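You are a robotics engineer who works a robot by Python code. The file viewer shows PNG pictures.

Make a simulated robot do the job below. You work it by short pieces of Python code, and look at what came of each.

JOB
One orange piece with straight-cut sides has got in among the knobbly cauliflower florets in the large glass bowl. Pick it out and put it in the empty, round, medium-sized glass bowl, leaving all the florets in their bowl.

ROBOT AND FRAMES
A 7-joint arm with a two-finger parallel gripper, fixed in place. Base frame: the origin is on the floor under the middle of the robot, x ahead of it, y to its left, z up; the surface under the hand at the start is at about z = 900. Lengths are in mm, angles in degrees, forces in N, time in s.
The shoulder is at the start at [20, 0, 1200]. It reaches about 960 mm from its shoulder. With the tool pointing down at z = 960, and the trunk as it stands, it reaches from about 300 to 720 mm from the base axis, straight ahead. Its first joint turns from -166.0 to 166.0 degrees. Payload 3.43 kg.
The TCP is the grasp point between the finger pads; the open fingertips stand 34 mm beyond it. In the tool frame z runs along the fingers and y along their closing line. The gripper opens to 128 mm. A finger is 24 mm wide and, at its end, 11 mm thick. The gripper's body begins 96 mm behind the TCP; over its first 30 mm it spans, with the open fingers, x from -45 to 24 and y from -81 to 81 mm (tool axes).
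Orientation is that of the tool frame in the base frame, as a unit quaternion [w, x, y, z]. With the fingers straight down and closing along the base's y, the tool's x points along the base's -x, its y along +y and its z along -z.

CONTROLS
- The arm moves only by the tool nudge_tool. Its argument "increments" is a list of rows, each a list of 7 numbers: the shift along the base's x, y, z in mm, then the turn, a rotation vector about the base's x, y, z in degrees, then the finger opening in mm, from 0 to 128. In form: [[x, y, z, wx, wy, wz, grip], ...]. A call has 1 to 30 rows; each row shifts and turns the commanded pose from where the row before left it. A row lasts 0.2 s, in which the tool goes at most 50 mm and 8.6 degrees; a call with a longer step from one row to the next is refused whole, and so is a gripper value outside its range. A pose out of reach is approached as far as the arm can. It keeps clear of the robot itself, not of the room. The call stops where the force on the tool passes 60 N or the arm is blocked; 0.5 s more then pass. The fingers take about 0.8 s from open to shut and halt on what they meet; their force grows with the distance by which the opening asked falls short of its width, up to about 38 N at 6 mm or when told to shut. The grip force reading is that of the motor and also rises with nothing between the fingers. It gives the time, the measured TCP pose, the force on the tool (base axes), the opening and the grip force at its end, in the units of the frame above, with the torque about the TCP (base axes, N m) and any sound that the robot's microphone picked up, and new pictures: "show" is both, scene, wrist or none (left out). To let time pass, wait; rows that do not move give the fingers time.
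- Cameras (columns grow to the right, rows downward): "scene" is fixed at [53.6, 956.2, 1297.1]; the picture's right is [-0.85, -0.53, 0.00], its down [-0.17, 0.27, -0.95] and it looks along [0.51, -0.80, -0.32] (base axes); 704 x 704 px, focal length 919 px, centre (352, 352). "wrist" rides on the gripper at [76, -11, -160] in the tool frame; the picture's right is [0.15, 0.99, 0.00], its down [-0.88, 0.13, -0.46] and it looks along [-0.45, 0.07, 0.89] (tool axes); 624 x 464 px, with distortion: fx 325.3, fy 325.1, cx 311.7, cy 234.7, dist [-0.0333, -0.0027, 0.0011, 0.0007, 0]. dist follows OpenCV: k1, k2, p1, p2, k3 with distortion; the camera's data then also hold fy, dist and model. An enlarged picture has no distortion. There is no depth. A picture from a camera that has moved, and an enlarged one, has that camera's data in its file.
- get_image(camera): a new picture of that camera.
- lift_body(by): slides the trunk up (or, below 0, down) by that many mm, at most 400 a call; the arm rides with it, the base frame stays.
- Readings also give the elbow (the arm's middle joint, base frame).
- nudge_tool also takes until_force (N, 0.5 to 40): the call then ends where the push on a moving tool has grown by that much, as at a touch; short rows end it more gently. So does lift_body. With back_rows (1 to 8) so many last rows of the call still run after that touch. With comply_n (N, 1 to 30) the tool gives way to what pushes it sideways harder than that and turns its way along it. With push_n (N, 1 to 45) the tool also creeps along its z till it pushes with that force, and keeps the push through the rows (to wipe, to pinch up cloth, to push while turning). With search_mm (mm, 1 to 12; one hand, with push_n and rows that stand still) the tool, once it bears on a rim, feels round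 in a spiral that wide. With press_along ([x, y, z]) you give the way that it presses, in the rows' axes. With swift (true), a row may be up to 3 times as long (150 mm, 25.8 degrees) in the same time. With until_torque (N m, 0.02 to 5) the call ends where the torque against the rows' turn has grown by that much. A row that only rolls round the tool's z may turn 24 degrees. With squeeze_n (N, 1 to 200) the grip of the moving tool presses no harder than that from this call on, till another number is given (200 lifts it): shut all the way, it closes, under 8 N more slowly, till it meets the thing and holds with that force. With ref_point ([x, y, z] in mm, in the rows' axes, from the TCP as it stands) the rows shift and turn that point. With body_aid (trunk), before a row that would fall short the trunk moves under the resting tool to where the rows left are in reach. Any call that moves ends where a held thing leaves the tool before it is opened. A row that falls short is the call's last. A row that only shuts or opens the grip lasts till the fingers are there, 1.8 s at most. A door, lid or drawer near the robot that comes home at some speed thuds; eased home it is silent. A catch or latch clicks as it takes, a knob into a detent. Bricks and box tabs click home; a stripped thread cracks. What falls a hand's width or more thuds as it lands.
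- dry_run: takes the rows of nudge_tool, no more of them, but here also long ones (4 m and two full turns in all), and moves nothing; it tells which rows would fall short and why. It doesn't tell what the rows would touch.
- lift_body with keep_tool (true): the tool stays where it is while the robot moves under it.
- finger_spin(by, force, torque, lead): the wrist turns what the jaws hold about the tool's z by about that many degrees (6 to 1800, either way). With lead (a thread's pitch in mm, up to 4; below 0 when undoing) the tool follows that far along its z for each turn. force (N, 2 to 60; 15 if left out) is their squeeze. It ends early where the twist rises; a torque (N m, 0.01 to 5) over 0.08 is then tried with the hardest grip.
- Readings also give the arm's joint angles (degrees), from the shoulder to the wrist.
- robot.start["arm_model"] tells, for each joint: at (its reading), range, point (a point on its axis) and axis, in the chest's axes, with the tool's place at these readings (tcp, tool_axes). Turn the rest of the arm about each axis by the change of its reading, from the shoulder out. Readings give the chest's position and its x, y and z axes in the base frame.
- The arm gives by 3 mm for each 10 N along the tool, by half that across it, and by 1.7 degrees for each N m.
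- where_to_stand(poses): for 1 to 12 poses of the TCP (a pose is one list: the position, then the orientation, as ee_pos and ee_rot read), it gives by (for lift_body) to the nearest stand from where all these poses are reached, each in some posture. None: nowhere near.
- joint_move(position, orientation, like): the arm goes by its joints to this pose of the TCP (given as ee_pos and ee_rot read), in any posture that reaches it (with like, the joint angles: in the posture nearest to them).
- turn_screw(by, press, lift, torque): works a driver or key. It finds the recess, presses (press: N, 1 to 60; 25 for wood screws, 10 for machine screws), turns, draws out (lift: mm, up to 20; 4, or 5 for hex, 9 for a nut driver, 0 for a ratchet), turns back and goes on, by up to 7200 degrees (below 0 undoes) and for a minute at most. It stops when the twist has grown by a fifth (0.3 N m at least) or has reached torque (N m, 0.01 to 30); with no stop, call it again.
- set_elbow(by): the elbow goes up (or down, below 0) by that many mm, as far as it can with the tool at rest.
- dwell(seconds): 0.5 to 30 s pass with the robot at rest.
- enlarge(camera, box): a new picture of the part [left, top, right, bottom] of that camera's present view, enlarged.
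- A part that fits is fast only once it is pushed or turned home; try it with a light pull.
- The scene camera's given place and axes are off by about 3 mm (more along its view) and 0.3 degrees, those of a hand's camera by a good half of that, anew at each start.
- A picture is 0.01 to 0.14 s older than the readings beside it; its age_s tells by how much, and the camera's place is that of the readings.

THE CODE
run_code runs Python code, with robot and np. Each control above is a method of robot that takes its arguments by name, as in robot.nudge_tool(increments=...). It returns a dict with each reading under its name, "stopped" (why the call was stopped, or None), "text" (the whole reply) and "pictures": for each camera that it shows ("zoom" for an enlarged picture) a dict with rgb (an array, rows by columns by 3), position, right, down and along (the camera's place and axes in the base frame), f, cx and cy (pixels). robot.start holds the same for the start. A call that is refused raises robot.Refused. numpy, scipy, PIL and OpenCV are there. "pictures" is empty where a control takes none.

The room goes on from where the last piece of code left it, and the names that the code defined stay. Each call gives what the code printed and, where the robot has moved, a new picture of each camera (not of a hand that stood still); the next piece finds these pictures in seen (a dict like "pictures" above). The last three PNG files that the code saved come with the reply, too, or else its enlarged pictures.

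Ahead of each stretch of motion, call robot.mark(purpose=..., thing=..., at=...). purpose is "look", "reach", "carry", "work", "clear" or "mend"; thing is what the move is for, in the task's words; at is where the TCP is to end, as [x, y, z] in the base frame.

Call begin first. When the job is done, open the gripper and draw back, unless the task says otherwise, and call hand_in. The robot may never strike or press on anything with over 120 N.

Request:
begin()

```text
The code runs in /workdir/runs/start0.
t: 0.0
ee_pos: [405.5, 227.8, 1180.7]
ee_rot: [-0.001, 0.0, 1.0, -0.001]
ft_force: [0.6, -0.4, 0.2]
moment: [-0.01, 0.05, -0.01]
width: 128.1
grasp_force: 0.1
joint angles: [-22.0, 12.8, 10.0, 101.6, -2.4, 65.8, 32.8]
elbow: [122.6, 48.5, 1542.0]
trunk travel left (down, up): [-263.0, 61.0]
chest position: [-0.4, -0.6, 1200.4]
chest axes: [[1.0, 0.0, 0.0], [0.0, 1.0, 0.0], [0.0, 0.0, 1.0]]
at 0 s; pictures: scene, wrist
```

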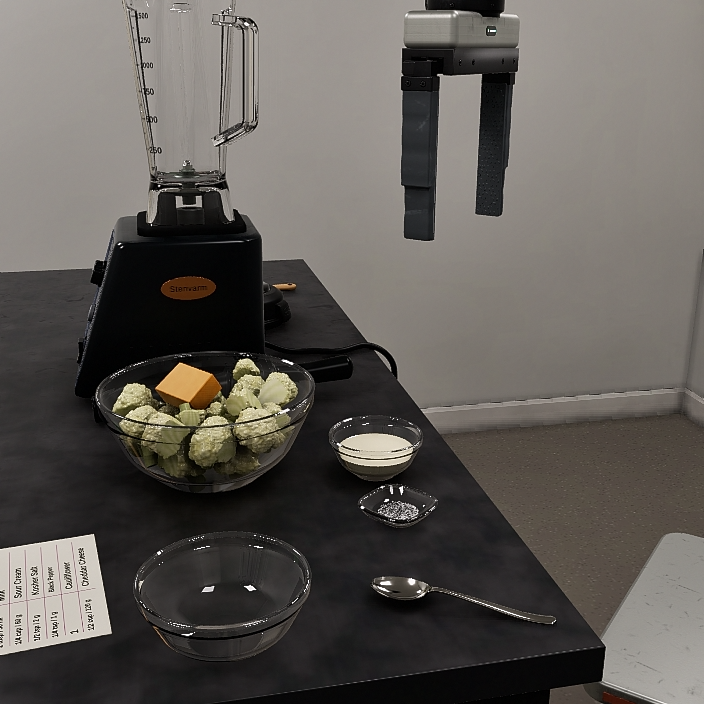

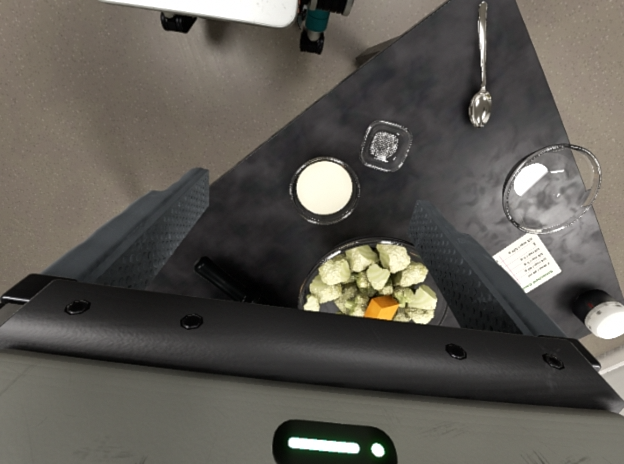

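```python
import numpy as np
from PIL import Image
print(robot.start.keys())
for k,p in robot.start['pictures'].items():
    print(k,{a:(b if a!='rgb' else b.shape) for a,b in p.items()})
z1=robot.enlarge(camera='scene',box=[130,330,250,450])['pictures']['zoom']
z2=robot.enlarge(camera='wrist',box=[330,250,430,330])['pictures']['zoom']
z3=robot.enlarge(camera='scene',box=[70,320,340,590])['pictures']['zoom']
for z in (z1,z2,z3): print({a:(b if a!='rgb' else b.shape) for a,b in z.items()})
print(robot.start['arm_model'])
```

```text
dict_keys(['stopped', 'text', 't', 'ee_pos', 'ee_rot', 'ft_force', 'moment', 'width', 'grasp_force', 'joint angles', 'elbow', 'trunk travel left (down, up)', 'chest position', 'chest axes', 'pictures', 'arm_model'])
scene {'position': array([  53.6,  956.2, 1297.1]), 'right': array([-0.8454, -0.5341,  0.    ]), 'down': array([-0.1704,  0.2697, -0.9478]), 'along': array([ 0.5062, -0.8013, -0.319 ]), 'f': 919.1, 'cx': 352.0, 'cy': 352.0, 'age_s': 0.105, 'rgb': (704, 704, 3)}
wrist {'position': array([ 328.5,  218.8, 1339.2]), 'right': array([-0.1467,  0.9891,  0.0013]), 'down': array([0.8807, 0.1301, 0.4554]), 'along': array([ 0.4503,  0.068 , -0.8903]), 'f': 325.3, 'cx': 311.7, 'cy': 234.7, 'fy': 325.1, 'dist': array([-0.0333, -0.0027,  0.0011,  0.0007,  0.    ]), 'model': 'radial', 'age_s': 0.049, 'rgb': (464, 624, 3)}
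{'position': array([  53.6,  956.2, 1297.1]), 'right': array([-0.8454, -0.5341,  0.    ]), 'down': array([-0.1704,  0.2697, -0.9478]), 'along': array([ 0.5062, -0.8013, -0.319 ]), 'f': 5392.0, 'cx': 1302.4, 'cy': 129.1, 'age_s': 0.105, 'rgb': (704, 704, 3)}
{'position': array([ 328.5,  218.8, 1339.2]), 'right': array([-0.1467,  0.9891,  0.0013]), 'down': array([0.8807, 0.1301, 0.4554]), 'along': array([ 0.4503,  0.068 , -0.8903]), 'f': 1850.8, 'cx': -78.7, 'cy': -87.3, 'age_s': 0.049, 'rgb': (458, 624, 3)}
{'position': array([  53.6,  956.2, 1297.1]), 'right': array([-0.8454, -0.5341,  0.    ]), 'down': array([-0.1704,  0.2697, -0.9478]), 'along': array([ 0.5062, -0.8013, -0.319 ]), 'f': 2396.5, 'cx': 735.3, 'cy': 83.4, 'age_s': 0.105, 'rgb': (704, 704, 3)}
{'at': [-22.03, 12.81, 9.98, 101.61, -2.42, 65.79, 32.77], 'range': [[-164.0, 164.0], [-84.0, 118.0], [-147.0, 147.0], [2.0, 147.0], [-164.0, 164.0], [-115.0, 115.0], [-172.0, 172.0]], 'point': [[20.0, 0.0, -150.0], [20.0, 0.0, 0.0], [42.2, 9.0, 105.3], [123.7, 48.7, 343.2], [222.8, 110.7, 330.0], [405.4, 228.1, 232.4], [405.4, 228.1, 162.4]], 'axis': [[0.0, 0.0, -1.0], [-0.3751, 0.927, 0.0], [0.2056, 0.0832, 0.9751], [-0.5261, 0.8496, 0.0384], [0.767, 0.4935, -0.4101], [-0.5411, 0.8409, -0.0001], [0.0, -0.0001, -1.0]], 'slides': [False, False, False, False, False, False, False], 'tcp': [405.4, 228.1, -18.6], 'tool_axes': [[-1.0, 0.0001, 0.0], [0.0001, 1.0, -0.0001], [0.0, -0.0001, -1.0]]}
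at 0 s; pictures: 002_zoom.png, 003_zoom.png, 004_zoom.png
```

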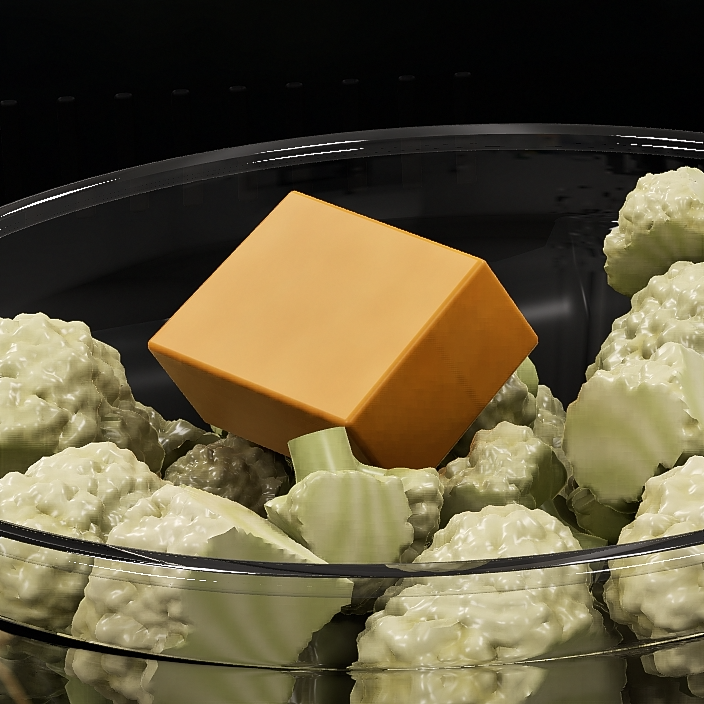

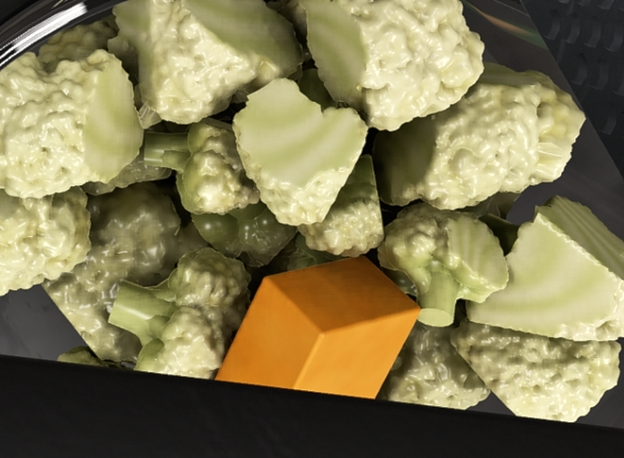

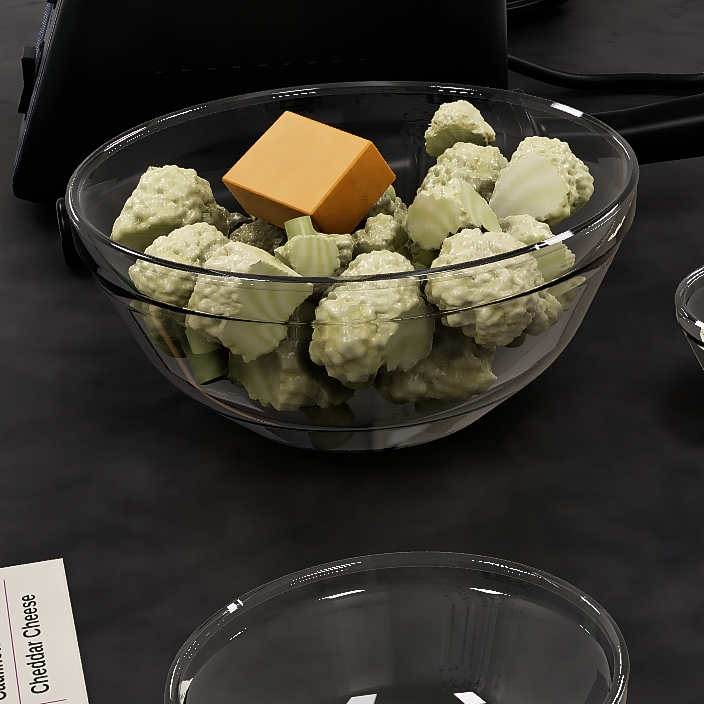

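```python
import cv2
from scipy.optimize import least_squares
from scipy.spatial.transform import Rotation as Rot
def ray(p,u,v):
    if 'dist' in p:
        K=np.array([[p['f'],0,p['cx']],[0,p['fy'],p['cy']],[0,0,1]])
        x,y=cv2.undistortPoints(np.array([[[u,v]]],float),K,np.array(p['dist']))[0,0]
    else: x,y=(u-p['cx'])/p['f'],(v-p['cy'])/p['f']
    d=p['along']+x*p['right']+y*p['down']; return np.array(p['position']),d/np.linalg.norm(d)
def proj(p,X):
    X=np.atleast_2d(X)-p['position']; c=np.c_[X@p['right'],X@p['down'],X@p['along']]
    if 'dist' in p:
        K=np.array([[p['f'],0,p['cx']],[0,p['fy'],p['cy']],[0,0,1]])
        return cv2.projectPoints(c,np.zeros(3),np.zeros(3),K,np.array(p['dist']))[0][:,0]
    return c[:,:2]/c[:,2:]*p['f']+[p['cx'],p['cy']]
def tri(*rs):
    A=sum(np.eye(3)-np.outer(d,d) for o,d in rs); b=sum((np.eye(3)-np.outer(d,d))@o for o,d in rs)
    X=np.linalg.solve(A,b); return X,[np.linalg.norm(np.cross(X-o,d)) for o,d in rs]
np.set_printoptions(precision=2,suppress=True)
for n,a,b in [('B',(484,260),(324,331)),('C',(347,424),(420,308)),('E',(538,342),(265,277))]:
    print(n,tri(ray(z1,*a),ray(z2,*b)))
# cuboid: origin B, u towards A, v towards C, w towards E
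obs=[(z1,(0,0,0),(484,260)),(z1,(1,0,0),(295,190)),(z1,(0,1,0),(347,424)),(z1,(1,1,0),(148,344)),(z1,(0,0,1),(539,342)),(z1,(1,1,1),(205,421)),
(z2,(0,0,0),(324,331)),(z2,(0,1,0),(421,308)),(z2,(0,0,1),(264,277)),(z2,(0,1,1),(363,255))]
def corner(q,i): return q[:3]+Rot.from_rotvec(q[3:6]).apply((np.array(i)-.5)*q[6:9])
def res(q): return np.concatenate([proj(p,corner(q,i))[0]-uv for p,i,uv in obs])
best=None
for s in range(20):
    r=least_squares(res,np.r_[580,350,980,Rot.random(random_state=s).as_rotvec(),40,40,30*(-1)**s])
    if best is None or r.cost<best.cost: best=r
q=best.x; print(q,best.fun); print(Rot.from_rotvec(q[3:6]).as_matrix().T*np.sign(q[6:9])[:,None])
import itertools
for i in itertools.product((0,1),repeat=3): print(i,corner(q,i))
z4=robot.enlarge(camera='scene',box=[120,490,330,700])['pictures']['zoom']
z5=robot.enlarge(camera='wrist',box=[480,130,624,250])['pictures']['zoom']
z6=robot.enlarge(camera='wrist',box=[280,210,470,350])['pictures']['zoom']
```

```text
B (array([ 588.76,  350.59, 1007.02]), [np.float64(0.2596375973454236), np.float64(0.2596375973452473)])
C (array([593.37, 379.09, 987.99]), [np.float64(0.39773440923287334), np.float64(0.39773440923271325)])
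E (array([588.22, 339.56, 989.91]), [np.float64(0.462217854758187), np.float64(0.46221785475802457)])
[613.76 356.49 989.77  -0.     0.83   2.89 -46.52 -35.11 -19.8 ] [ 1.28  0.31 -3.91 -2.28 -3.2  -0.91  2.69 -0.01 -2.12 -1.26  1.69  1.02
 -3.03 -2.57  0.11 -1.63  0.54 -2.76  1.17  0.29]
[[ 0.99 -0.13  0.04]
 [ 0.13  0.84 -0.53]
 [-0.04 -0.53 -0.85]]
(0, 0, 0) [ 588.8   350.03 1006.59]
(0, 0, 1) [588.07 339.54 989.81]
(0, 1, 0) [593.35 379.46 987.97]
(0, 1, 1) [592.61 368.96 971.2 ]
(1, 0, 0) [ 634.9   344.02 1008.34]
(1, 0, 1) [634.17 333.53 991.56]
(1, 1, 0) [639.45 373.45 989.72]
(1, 1, 1) [638.71 362.95 972.95]
at 0 s; pictures: 005_zoom.png, 006_zoom.png, 007_zoom.png
```

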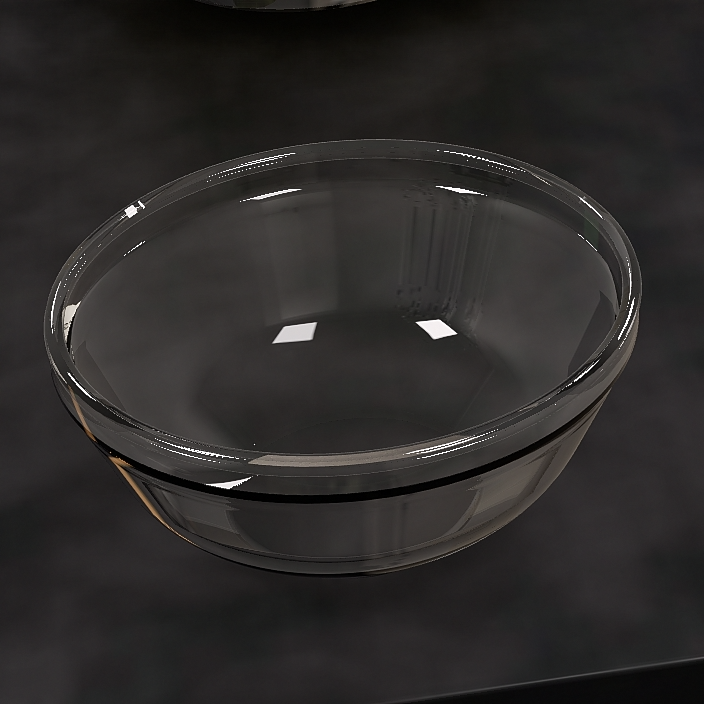

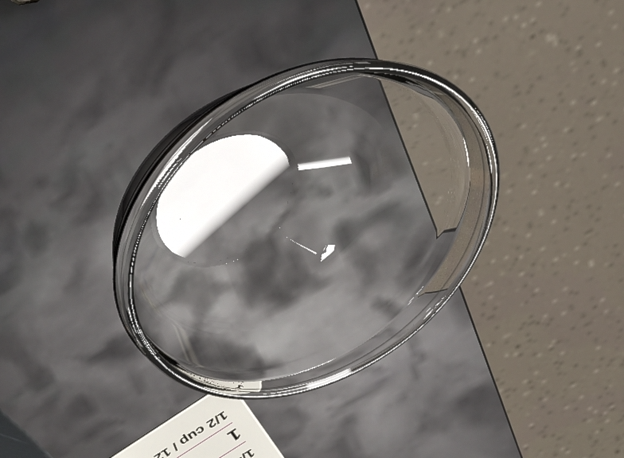

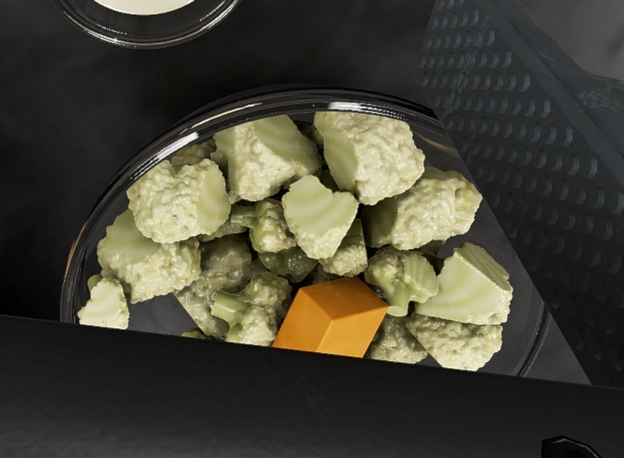

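```python
S0=robot.start['pictures']['scene']; W0=robot.start['pictures']['wrist']
def onz(p,u,v,z):
    o,d=ray(p,u,v); return o+d*(z-o[2])/d[2]
def fitrim(pts,x0):
    def r(c): return [np.linalg.norm(onz(p,u,v,c[2])[:2]-c[:2])-c[3] for p,u,v in pts]
    s=least_squares(r,x0); return s.x,s.fun
med=[(z4,*a) for a in [(44,330),(70,256),(130,201),(250,151),(380,139),(500,155),(600,203),(641,285),(620,355),(540,418),(430,461),(300,476),(180,457),(85,403)]]+[(z5,*a) for a in [(360,58),(440,75),(485,120),(498,180),(463,285),(380,362),(250,398),(170,380),(125,330),(118,270),(280,73)]]
cm,e=fitrim(med,[480,530,950,70]); print(cm,e)
big=[(z3,*a) for a in [(66,200),(100,145),(200,101),(380,81),(520,92),(600,120),(638,170),(600,228),(480,267),(320,284),(180,270),(95,240)]]+[(z6,*a) for a in [(62,310),(100,205),(180,130),(320,92),(400,98),(548,320)]]
cb,e=fitrim(big,[600,340,990,110]); print(cb,e)
print('spoon tip',tri(ray(S0,372,585),ray(W0,478,127)),'handle',tri(ray(S0,556,620),ray(W0,484,2)))
print('paper',tri(ray(S0,94,534),ray(W0,492,257)),tri(ray(S0,111,633),ray(W0,533,232)))
for uv in [(76,396),(265,365),(604,645),(352,378)]: print(uv,onz(S0,*uv,900))
print('handle',tri(ray(S0,350,367),ray(W0,199,262)))
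```

```text
[418.41 542.79 952.5   61.14] [-1.23 -0.79  0.45  1.56 -0.1  -0.89 -0.99 -1.34  0.04  0.01  0.79  0.88
 -0.24 -1.74  0.02 -0.4  -0.42 -0.19  1.54  1.39 -1.03 -0.15  0.69  0.61
  1.5 ]
[599.71 345.33 991.87 102.81] [-0.65  0.99  3.92 -0.82 -1.32 -2.64 -2.44  2.22  0.   -0.44 -1.52 -0.54
 -0.28 -0.62  1.8   1.77  2.27 -1.7 ]
spoon tip (array([361.24, 440.11, 909.44]), [np.float64(0.4886670450805452), np.float64(0.48866704508071696)]) handle (array([229.92, 400.67, 904.29]), [np.float64(1.1830872653522009), np.float64(1.183087265352175)])
paper (array([545.96, 529.02, 930.92]), [np.float64(13.112908669655736), np.float64(13.112908669655523)]) (array([492.51, 582.28, 904.28]), [np.float64(2.054371534718296), np.float64(2.054371534718294)])
(76, 396) [873.04 271.79 900.  ]
(265, 365) [751.04  63.9  900.  ]
(604, 645) [194.3  405.28 900.  ]
(352, 378) [629.34  44.82 900.  ]
handle (array([601.94,  92.68, 934.15]), [np.float64(0.04276574670298961), np.float64(0.04276574670295762)])
at 0 s; pictures: none, as the robot has not moved
```

```python
from PIL import ImageDraw
def overlay(p,curves,name,scale=1,gain=1):
    im=Image.fromarray(np.clip(p['rgb'].astype(float)*gain,0,255).astype(np.uint8)); im=im.resize((im.width*scale,im.height*scale),Image.LANCZOS); d=ImageDraw.Draw(im)
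    for c,col in curves: d.line([tuple(x) for x in proj(p,np.array(c))*scale],fill=col,width=1)
    im.save(name)
def circ(c,r,z):
    t=np.linspace(0,2*np.pi,90); return np.c_[c[0]+r*np.cos(t),c[1]+r*np.sin(t),t*0+z]
sil=[(52,372),(75,420),(110,465),(160,522),(200,550),(260,570),(330,576),(400,570),(470,547),(530,510),(570,460),(605,400),(635,345)]
cur=[(circ(cm,cm[3],cm[2]),'red')]
for z in (900,903,906,910,915,920,930,940):
    rr=[np.linalg.norm(onz(z4,*s,z)[:2]-cm[:2]) for s in sil]; print(z,np.array(rr).round(0))
    if z in(900,910,920): cur.append((circ(cm,min(rr),z),'cyan'))
overlay(z4,cur,'a.png',gain=2); overlay(z5,cur,'b.png')
zf=robot.enlarge(camera='scene',box=[350,20,580,250])['pictures']['zoom']; overlay(zf,[],'c.png',gain=1.5)
for yaw in (82.5,-97.5):
    print(robot.dry_run(increments=[[614-405.5,356.5-227.8,1100-1180.7,0,0,yaw,70],[0,0,-84,0,0,0,70],[0,0,70,0,0,0,40],[418-614,543-356.5,0,0,0,0,40],[0,0,-140,0,0,0,40]])['text'])
```

```text
900 [90. 73. 57. 41. 33. 26. 22. 23. 28. 36. 46. 63. 82.]
903 [86. 70. 55. 40. 34. 29. 26. 27. 30. 37. 45. 61. 79.]
906 [83. 67. 53. 40. 36. 32. 30. 30. 33. 38. 45. 59. 76.]
910 [79. 64. 51. 41. 38. 36. 35. 36. 37. 40. 44. 56. 72.]
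915 [74. 61. 50. 43. 42. 42. 42. 42. 42. 43. 45. 54. 68.]
920 [70. 58. 49. 46. 47. 48. 48. 49. 48. 47. 47. 52. 64.]
930 [63. 55. 52. 55. 58. 60. 61. 62. 60. 57. 53. 53. 60.]
940 [59. 57. 58. 65. 69. 73. 75. 75. 73. 69. 62. 57. 58.]
every row is in reach
every row is in reach
at 0 s; pictures: scene, wrist, a.png, b.png, c.png
```

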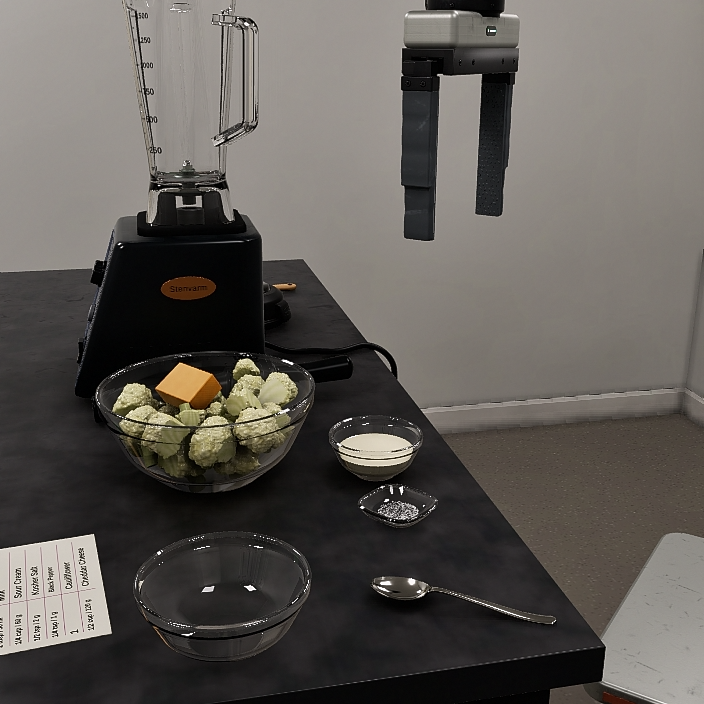

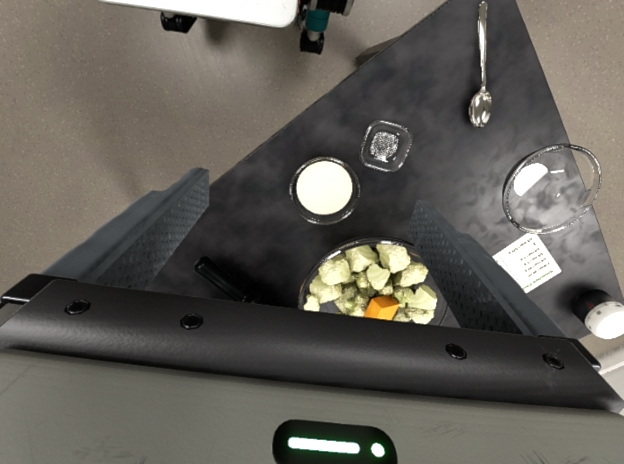

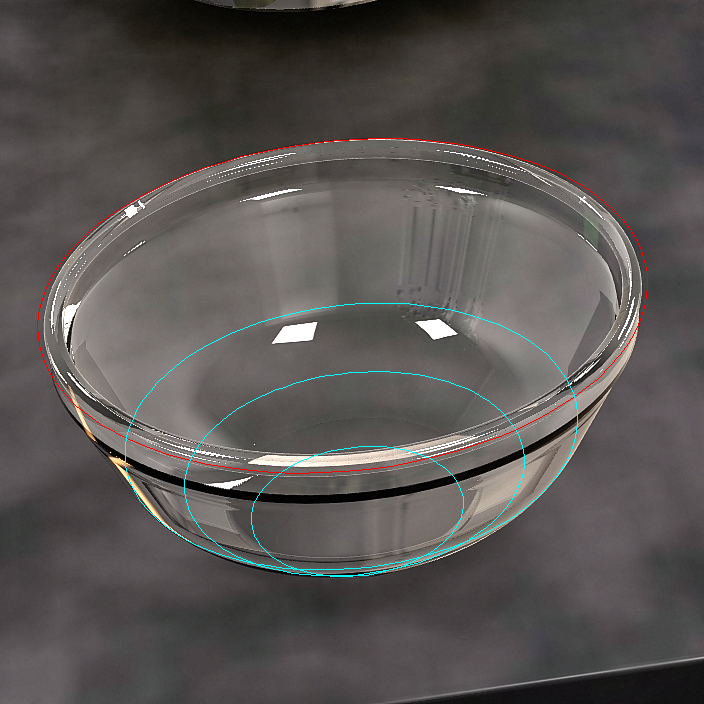

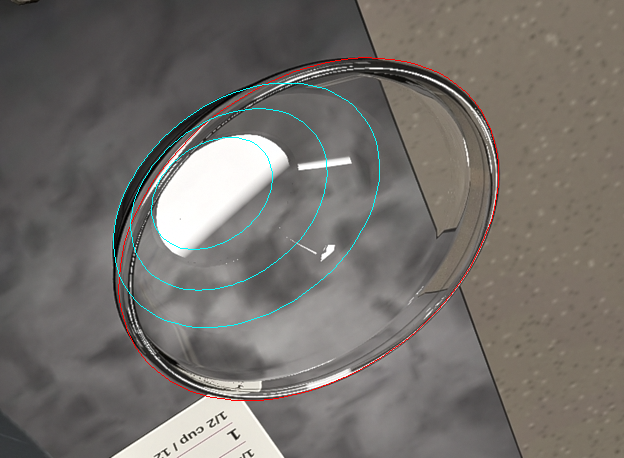

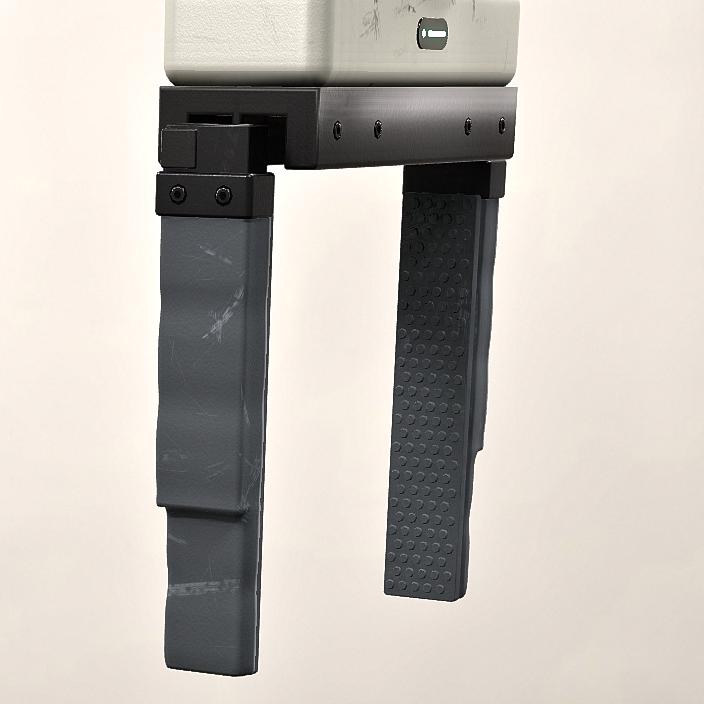

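```python
def rows(d,w,g0,g1,n):
    s=(1-np.cos(np.linspace(0,np.pi,n+1)))/2
    return [[*map(float,np.array(d)*(s[i+1]-s[i])),*map(float,np.array(w)*(s[i+1]-s[i])),float(g0+(g1-g0)*s[i+1])] for i in range(n)]
tgt=np.array([613.8,356.5,1075.])
robot.mark(purpose='reach',thing='orange piece',at=[613.8,356.5,1020])
r=robot.nudge_tool(increments=rows(tgt-np.array(robot.start['ee_pos']),[0,0,82.5],128,64,16))
print(r['text'])
y1=robot.enlarge(camera='wrist',box=[210,140,420,300])['pictures']['zoom']
y2=robot.enlarge(camera='scene',box=[110,280,280,450])['pictures']['zoom']
```

```text
t: 3.7
ee_pos: [614.6, 358.0, 1074.7]
ee_rot: [0.0, -0.659, 0.752, 0.002]
ft_force: [0.2, -0.2, 0.1]
moment: [0.02, -0.02, 0.0]
width: 64.7
grasp_force: 0.0
joint angles: [-25.6, 65.7, 21.1, 30.1, -19.0, 86.0, -46.4]
elbow: [324.1, 157.2, 1320.0]
joints allow a turn about the tool's z of: [230.0, -130.0]
trunk travel left (down, up): [-263.0, 61.0]
chest position: [-0.3, -0.5, 1200.4]
chest axes: [[1.0, 0.0, -0.0001], [0.0, 1.0, -0.0001], [0.0001, 0.0001, 1.0]]
at 4 s; pictures: scene, wrist, 013_zoom.png, 014_zoom.png
```

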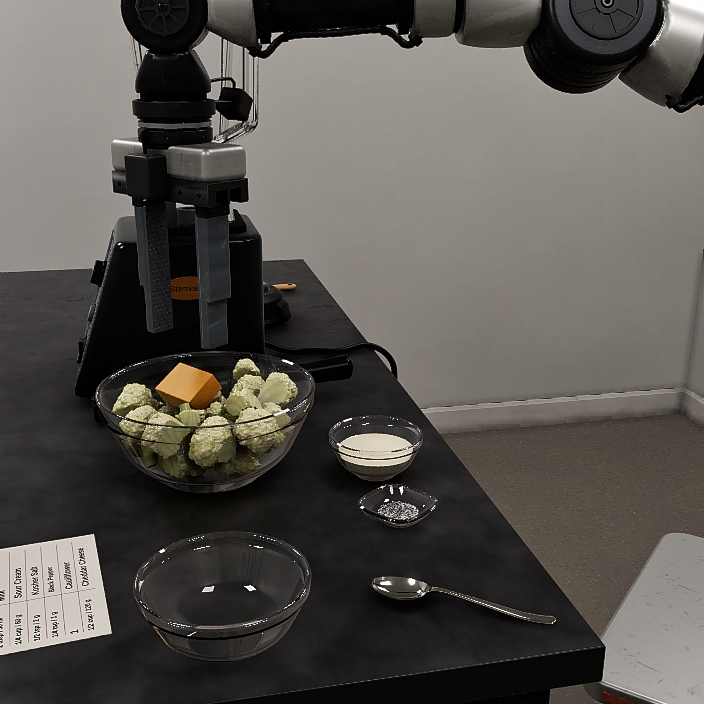

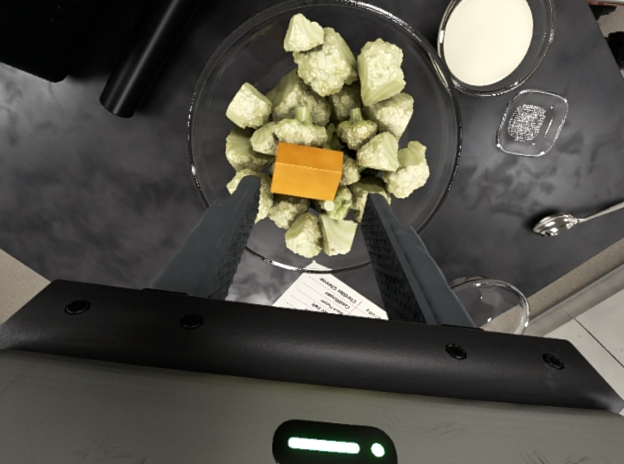

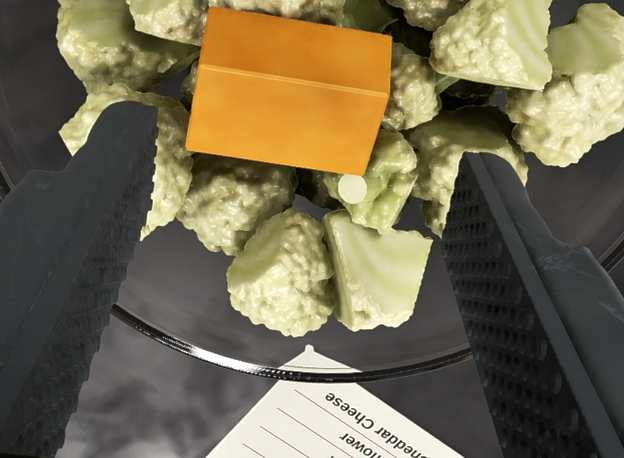

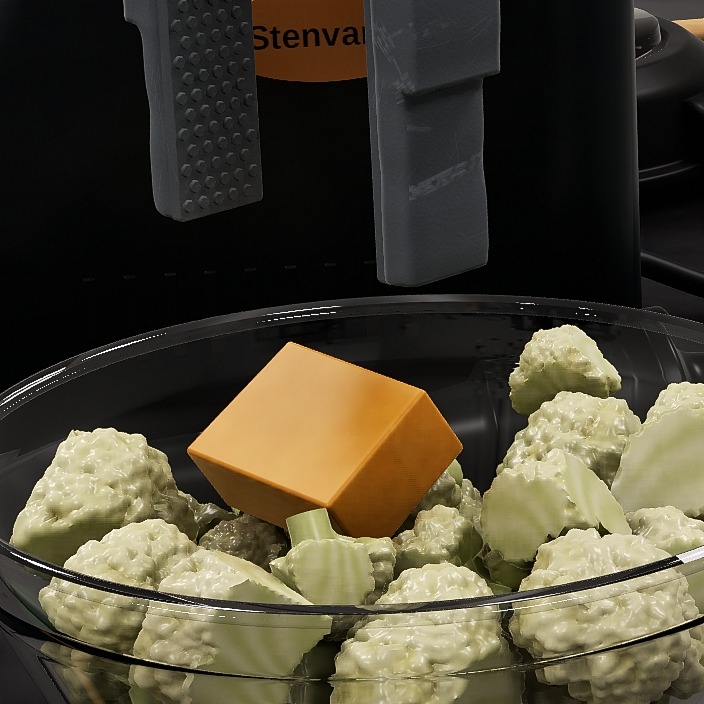

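```python
obs+=[(y1,(0,0,0),(389,95)),(y1,(1,0,0),(198,66)),(y1,(0,1,0),(364,176)),(y1,(1,1,0),(185,150)),(y1,(0,0,1),(392,35)),(y1,(1,0,1),(208,6))]
s=least_squares(res,q); q=s.x; print(q,s.fun); AX=Rot.from_rotvec(q[3:6]).as_matrix().T*np.sign(q[6:9])[:,None]; print(AX,np.degrees(np.arctan2(AX[0,1],AX[0,0])))
for i in itertools.product((0,1),repeat=3): print(i,corner(q,i))
def Rq(e): return Rot.from_quat([e[1],e[2],e[3],e[0]])
def tips(P,R,w):
    return [(np.array(P)+R.apply([[a,sg*(w/2+b),34] for a,b in [(-12,0),(12,0),(12,11),(-12,11),(-12,0)]]),'red') for sg in (1,-1)]
R=Rq(r['ee_rot'])
cur=tips(r['ee_pos'],R,r['width'])+[(c,'cyan') for c,_ in tips([q[0],q[1],1020],R,64)]
y3=robot.enlarge(camera='wrist',box=[215,100,405,240])['pictures']['zoom']
overlay(y3,cur,'a.png',2); overlay(y2,cur,'b.png')
```

```text
[615.82 354.41 988.66   0.06   0.83   2.86 -49.64 -35.18 -19.46] [ 1.53  0.7  -5.69 -1.03 -5.3  -0.98 -0.67  0.18  1.34 -1.28  0.96  0.5
 -8.28 -1.83 -6.44  0.8  -2.32 -4.05 -2.85  0.75  3.63  3.76 -0.11 -2.19
 -1.2   3.32  5.06 -0.17  3.53  7.81  0.94  2.25]
[[ 0.99 -0.17  0.01]
 [ 0.15  0.83 -0.53]
 [-0.08 -0.53 -0.85]] -9.77938591996957
(0, 0, 0) [ 589.58  349.1  1006.08]
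(0, 0, 1) [587.94 338.85 989.62]
(0, 1, 0) [594.78 378.4  987.32]
(0, 1, 1) [593.14 368.15 970.86]
(1, 0, 0) [ 638.5   340.67 1006.46]
(1, 0, 1) [636.86 330.42 989.99]
(1, 1, 0) [643.7  369.97 987.7 ]
(1, 1, 1) [642.06 359.72 971.24]
at 4 s; pictures: a.png, b.png
```

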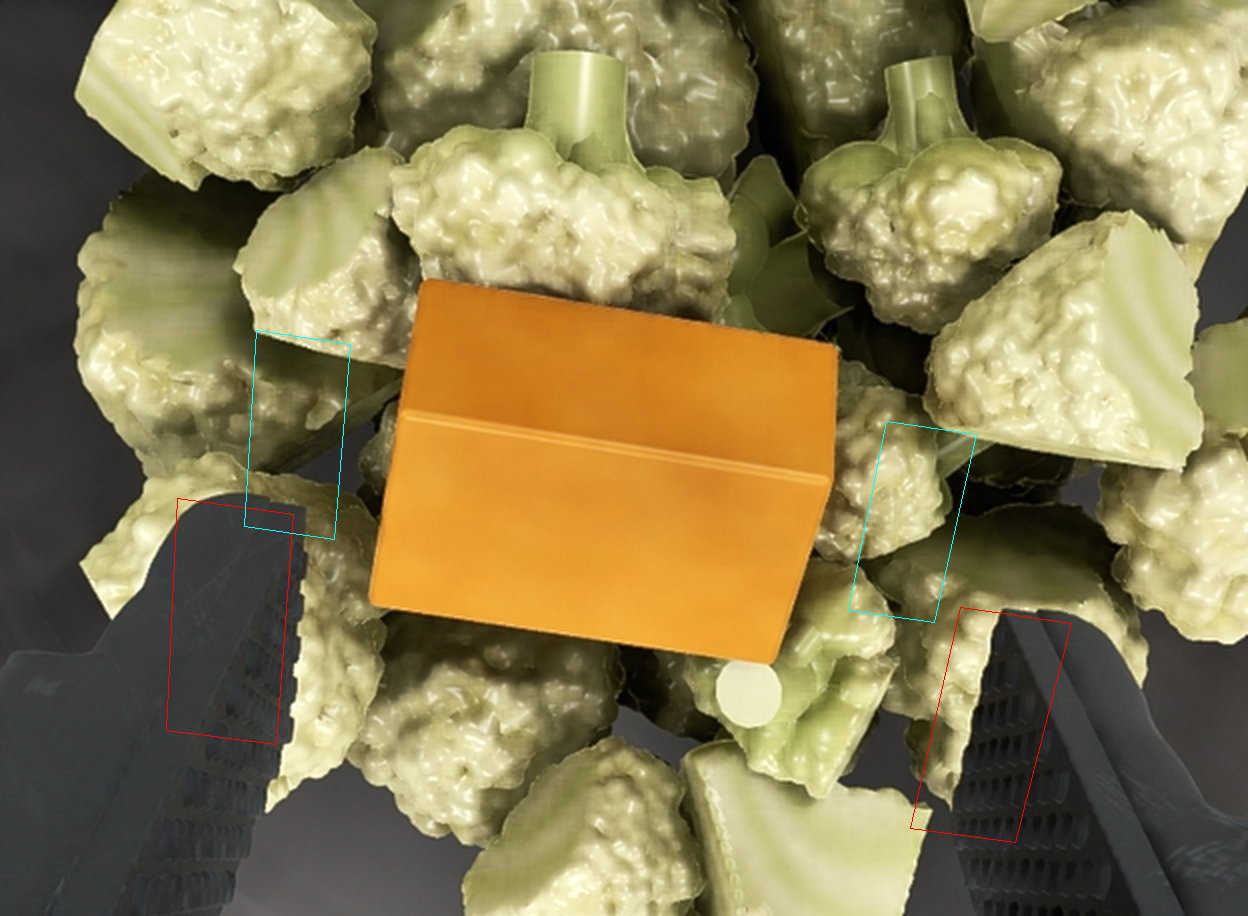

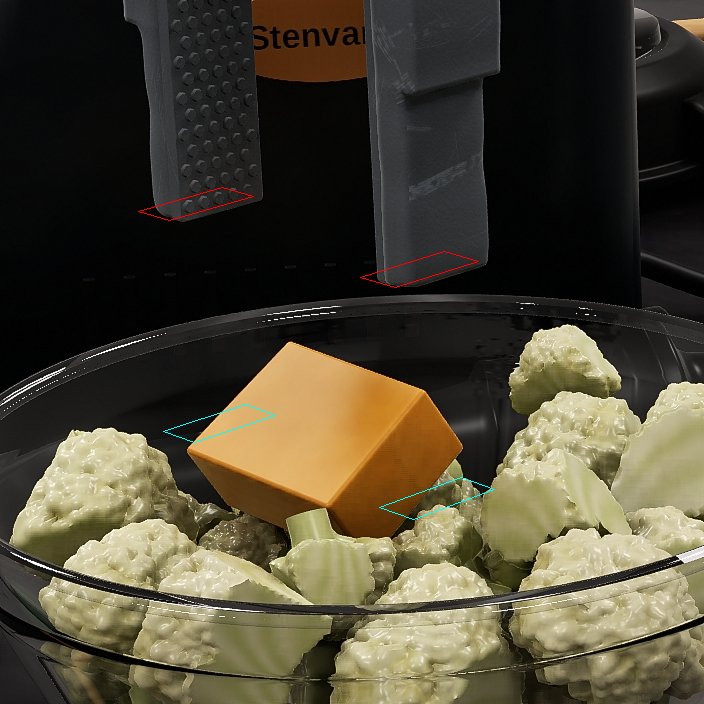

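```python
robot.mark(purpose='reach',thing='orange piece',at=[617.4,355,1019.5])
d=np.array([617.4,355,1019.5])-np.array(r['ee_pos'])
r=robot.nudge_tool(increments=[[*map(float,d/11),0,0,-1.3/11,64] for i in range(11)],until_force=3)
print(r['text'])
if not r['stopped']:
    r=robot.nudge_tool(increments=[[0,0,0,0,0,0,0]],squeeze_n=12); print(r['text'])
y1=robot.enlarge(camera='wrist',box=[210,140,420,300])['pictures']['zoom']
y2=robot.enlarge(camera='scene',box=[110,280,280,450])['pictures']['zoom']
```

```text
t: 6.3
ee_pos: [617.6, 354.5, 1021.1]
ee_rot: [-0.001, -0.651, 0.759, 0.001]
ft_force: [0.1, -0.4, 0.1]
moment: [-0.02, 0.03, 0.0]
width: 64.7
grasp_force: 0.1
joint angles: [-24.6, 67.7, 20.4, 35.1, -19.0, 79.2, -44.9]
elbow: [328.9, 153.9, 1307.3]
joints allow a turn about the tool's z of: [230.0, -130.0]
trunk travel left (down, up): [-263.0, 61.0]
chest position: [-0.4, -0.6, 1200.4]
chest axes: [[1.0, 0.0, 0.0], [0.0, 1.0, 0.0], [0.0, 0.0, 1.0]]
t: 8.0
ee_pos: [617.7, 354.5, 1021.1]
ee_rot: [-0.001, -0.651, 0.759, 0.001]
ft_force: [0.1, -1.0, -0.5]
mean force: [-0.08, 0.0, 0.21]
moment: [0.0, 0.01, 0.01]
width: 49.3
grasp_force: 10.5
joint angles: [-24.6, 67.7, 20.4, 35.2, -19.0, 79.2, -44.9]
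elbow: [328.9, 153.9, 1307.3]
joints allow a turn about the tool's z of: [230.0, -130.0]
trunk travel left (down, up): [-263.0, 61.0]
chest position: [-0.4, -0.6, 1200.4]
chest axes: [[1.0, 0.0, 0.0], [0.0, 1.0, 0.0], [0.0, 0.0, 1.0]]
at 8 s; pictures: scene, wrist, 019_zoom.png, 020_zoom.png
```

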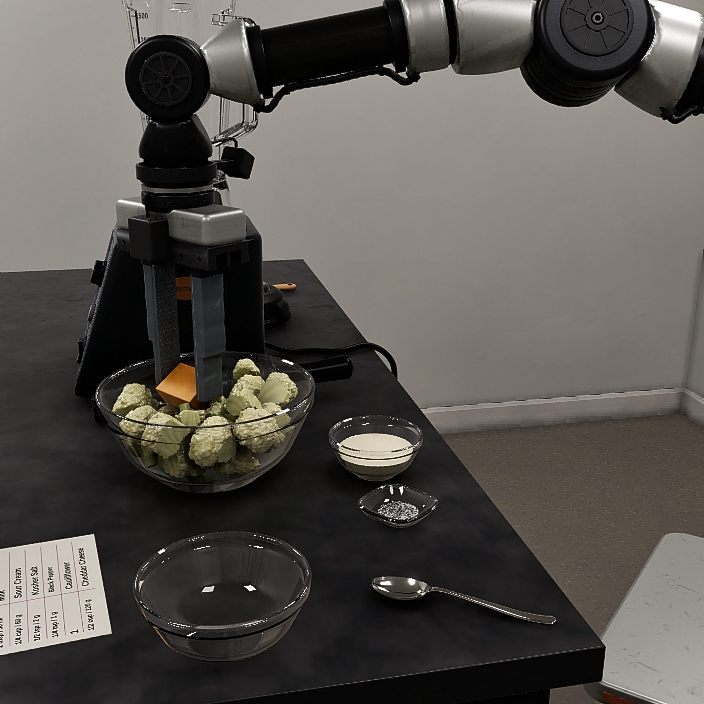

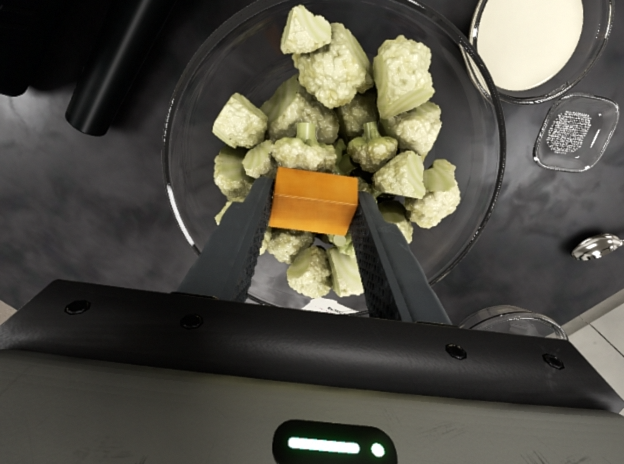

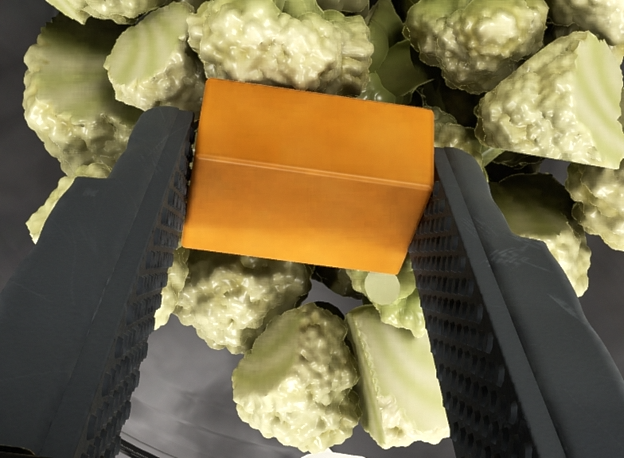

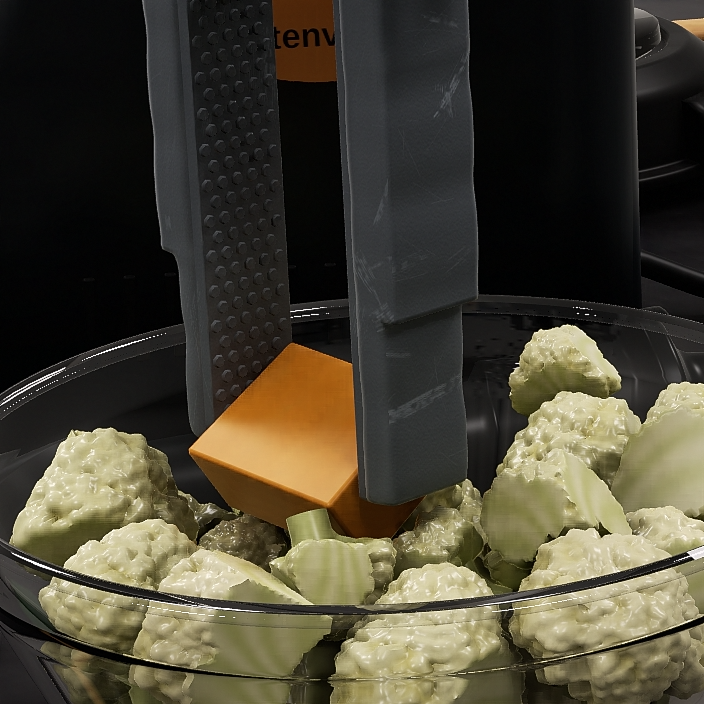

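```python
P0=np.array(r['ee_pos']); T=np.array([420,544,1015.])
def ss(t,a,b): u=np.clip((t-a)/(b-a),0,1); return (1-np.cos(np.pi*u))/2
t=np.arange(0,19)
path=np.c_[P0[0]+(T[0]-P0[0])*ss(t,3.5,16),P0[1]+(T[1]-P0[1])*ss(t,3.5,16),P0[2]+62*ss(t,0,6)+(T[2]-P0[2]-62)*ss(t,11.5,18)]
robot.mark(purpose='carry',thing='orange piece',at=[420,544,957])
r=robot.nudge_tool(increments=[[*map(float,d),0,0,0,0] for d in np.diff(path,axis=0)]); print(r['text'])
y1=robot.enlarge(camera='wrist',box=[190,80,440,300])['pictures']['zoom']
y2=robot.enlarge(camera='scene',box=[100,430,350,680])['pictures']['zoom']
```

```text
t: 12.0
ee_pos: [419.4, 541.7, 1014.7]
ee_rot: [-0.001, -0.651, 0.759, 0.001]
ft_force: [-0.7, -0.8, -0.7]
moment: [-0.02, 0.02, -0.04]
width: 49.3
grasp_force: 10.0
joint angles: [-45.6, 61.9, 20.0, 48.3, -18.3, 72.3, -20.2]
elbow: [243.7, 246.0, 1339.7]
joints allow a turn about the tool's z of: [210.0, -160.0]
trunk travel left (down, up): [-263.0, 61.0]
chest position: [-0.4, -0.6, 1200.5]
chest axes: [[1.0, 0.0, 0.0], [0.0, 1.0, 0.0], [0.0, 0.0, 1.0]]
at 12 s; pictures: scene, wrist, 023_zoom.png, 024_zoom.png
```

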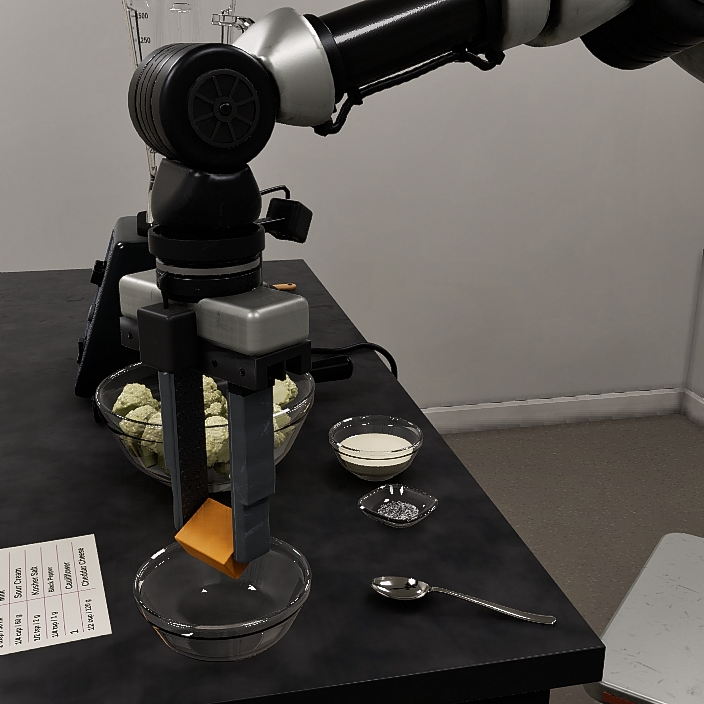

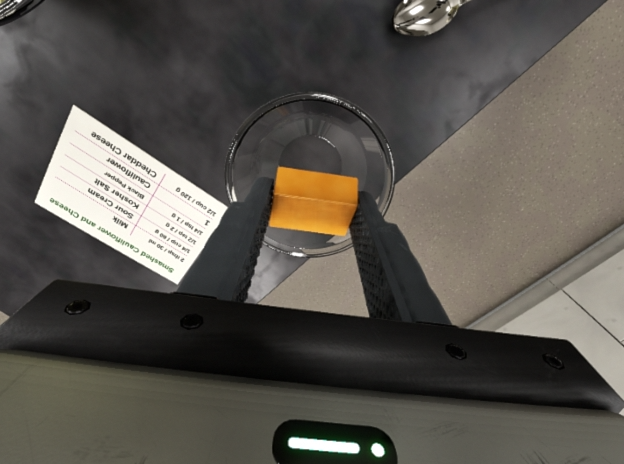

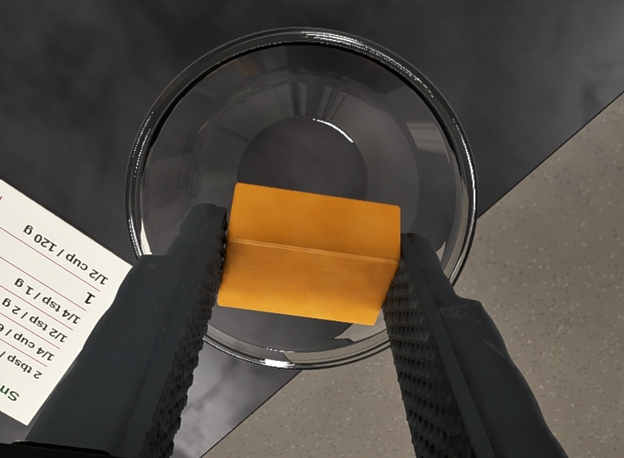

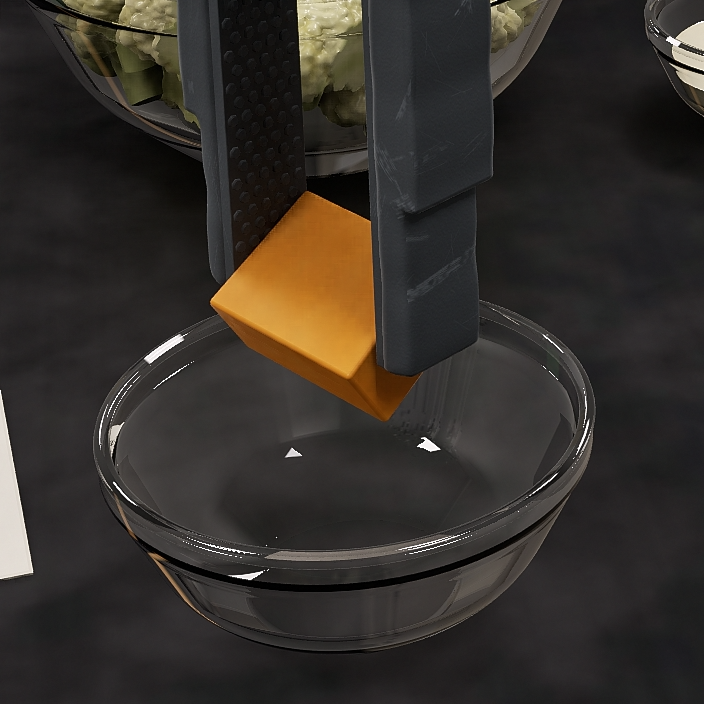

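```python
pw=[(y1,*a) for a in [(305,27),(240,38),(180,77),(140,135),(124,200),(132,255),(225,352),(300,369),(375,355),(460,275),(478,205),(460,125),(410,62),(360,35)]]
ps=[m for m in med if m[0] is z4]
c2,e=fitrim(pw+ps,cm); print(c2,e)
for z in (950,953,956):
    s=least_squares(lambda c:[np.linalg.norm(onz(p,u,v,z)[:2]-c[:2])-c[2] for p,u,v in pw],[420,544,60]); print(z,s.x,np.abs(s.fun).max())
pts={}
for n,a,b in [('A',(306,190),(226,239)),('C',(347,378),(375,326)),('D',(210,303),(216,305))]:
    pts[n]=tri(ray(y2,*a),ray(y1,*b)); print(n,pts[n])
R=Rq(r['ee_rot'])
cur=tips(r['ee_pos'],R,r['width'])+[(circ(c2,c2[3],c2[2]),'cyan')]
overlay(y1,cur,'a.png',2); overlay(y2,cur,'b.png')
```

```text
[419.57 541.28 951.27  60.94] [ 0.06 -0.1  -0.78 -1.   -0.02  0.63 -0.61 -0.61  0.01 -0.11 -0.19 -0.36
  0.31  0.52 -0.69 -0.23  1.01  2.09  0.36 -0.5  -0.67 -1.06  0.32  0.3
  1.12  1.26  0.19 -1.25]
950 [419.45 541.58  61.1 ] 0.9671836087699859
953 [419.44 540.59  60.28] 0.9542128928648594
956 [419.42 539.59  59.46] 0.9412421804492084
A (array([ 439.66,  529.99, 1001.09]), [np.float64(0.31737126366323004), np.float64(0.31737126366313556)])
C (array([396.15, 567.15, 982.12]), [np.float64(0.21201155547372563), np.float64(0.2120115554736586)])
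D (array([446.3 , 558.82, 982.03]), [np.float64(0.5684891859728056), np.float64(0.568489185972991)])
at 12 s; pictures: a.png, b.png
```

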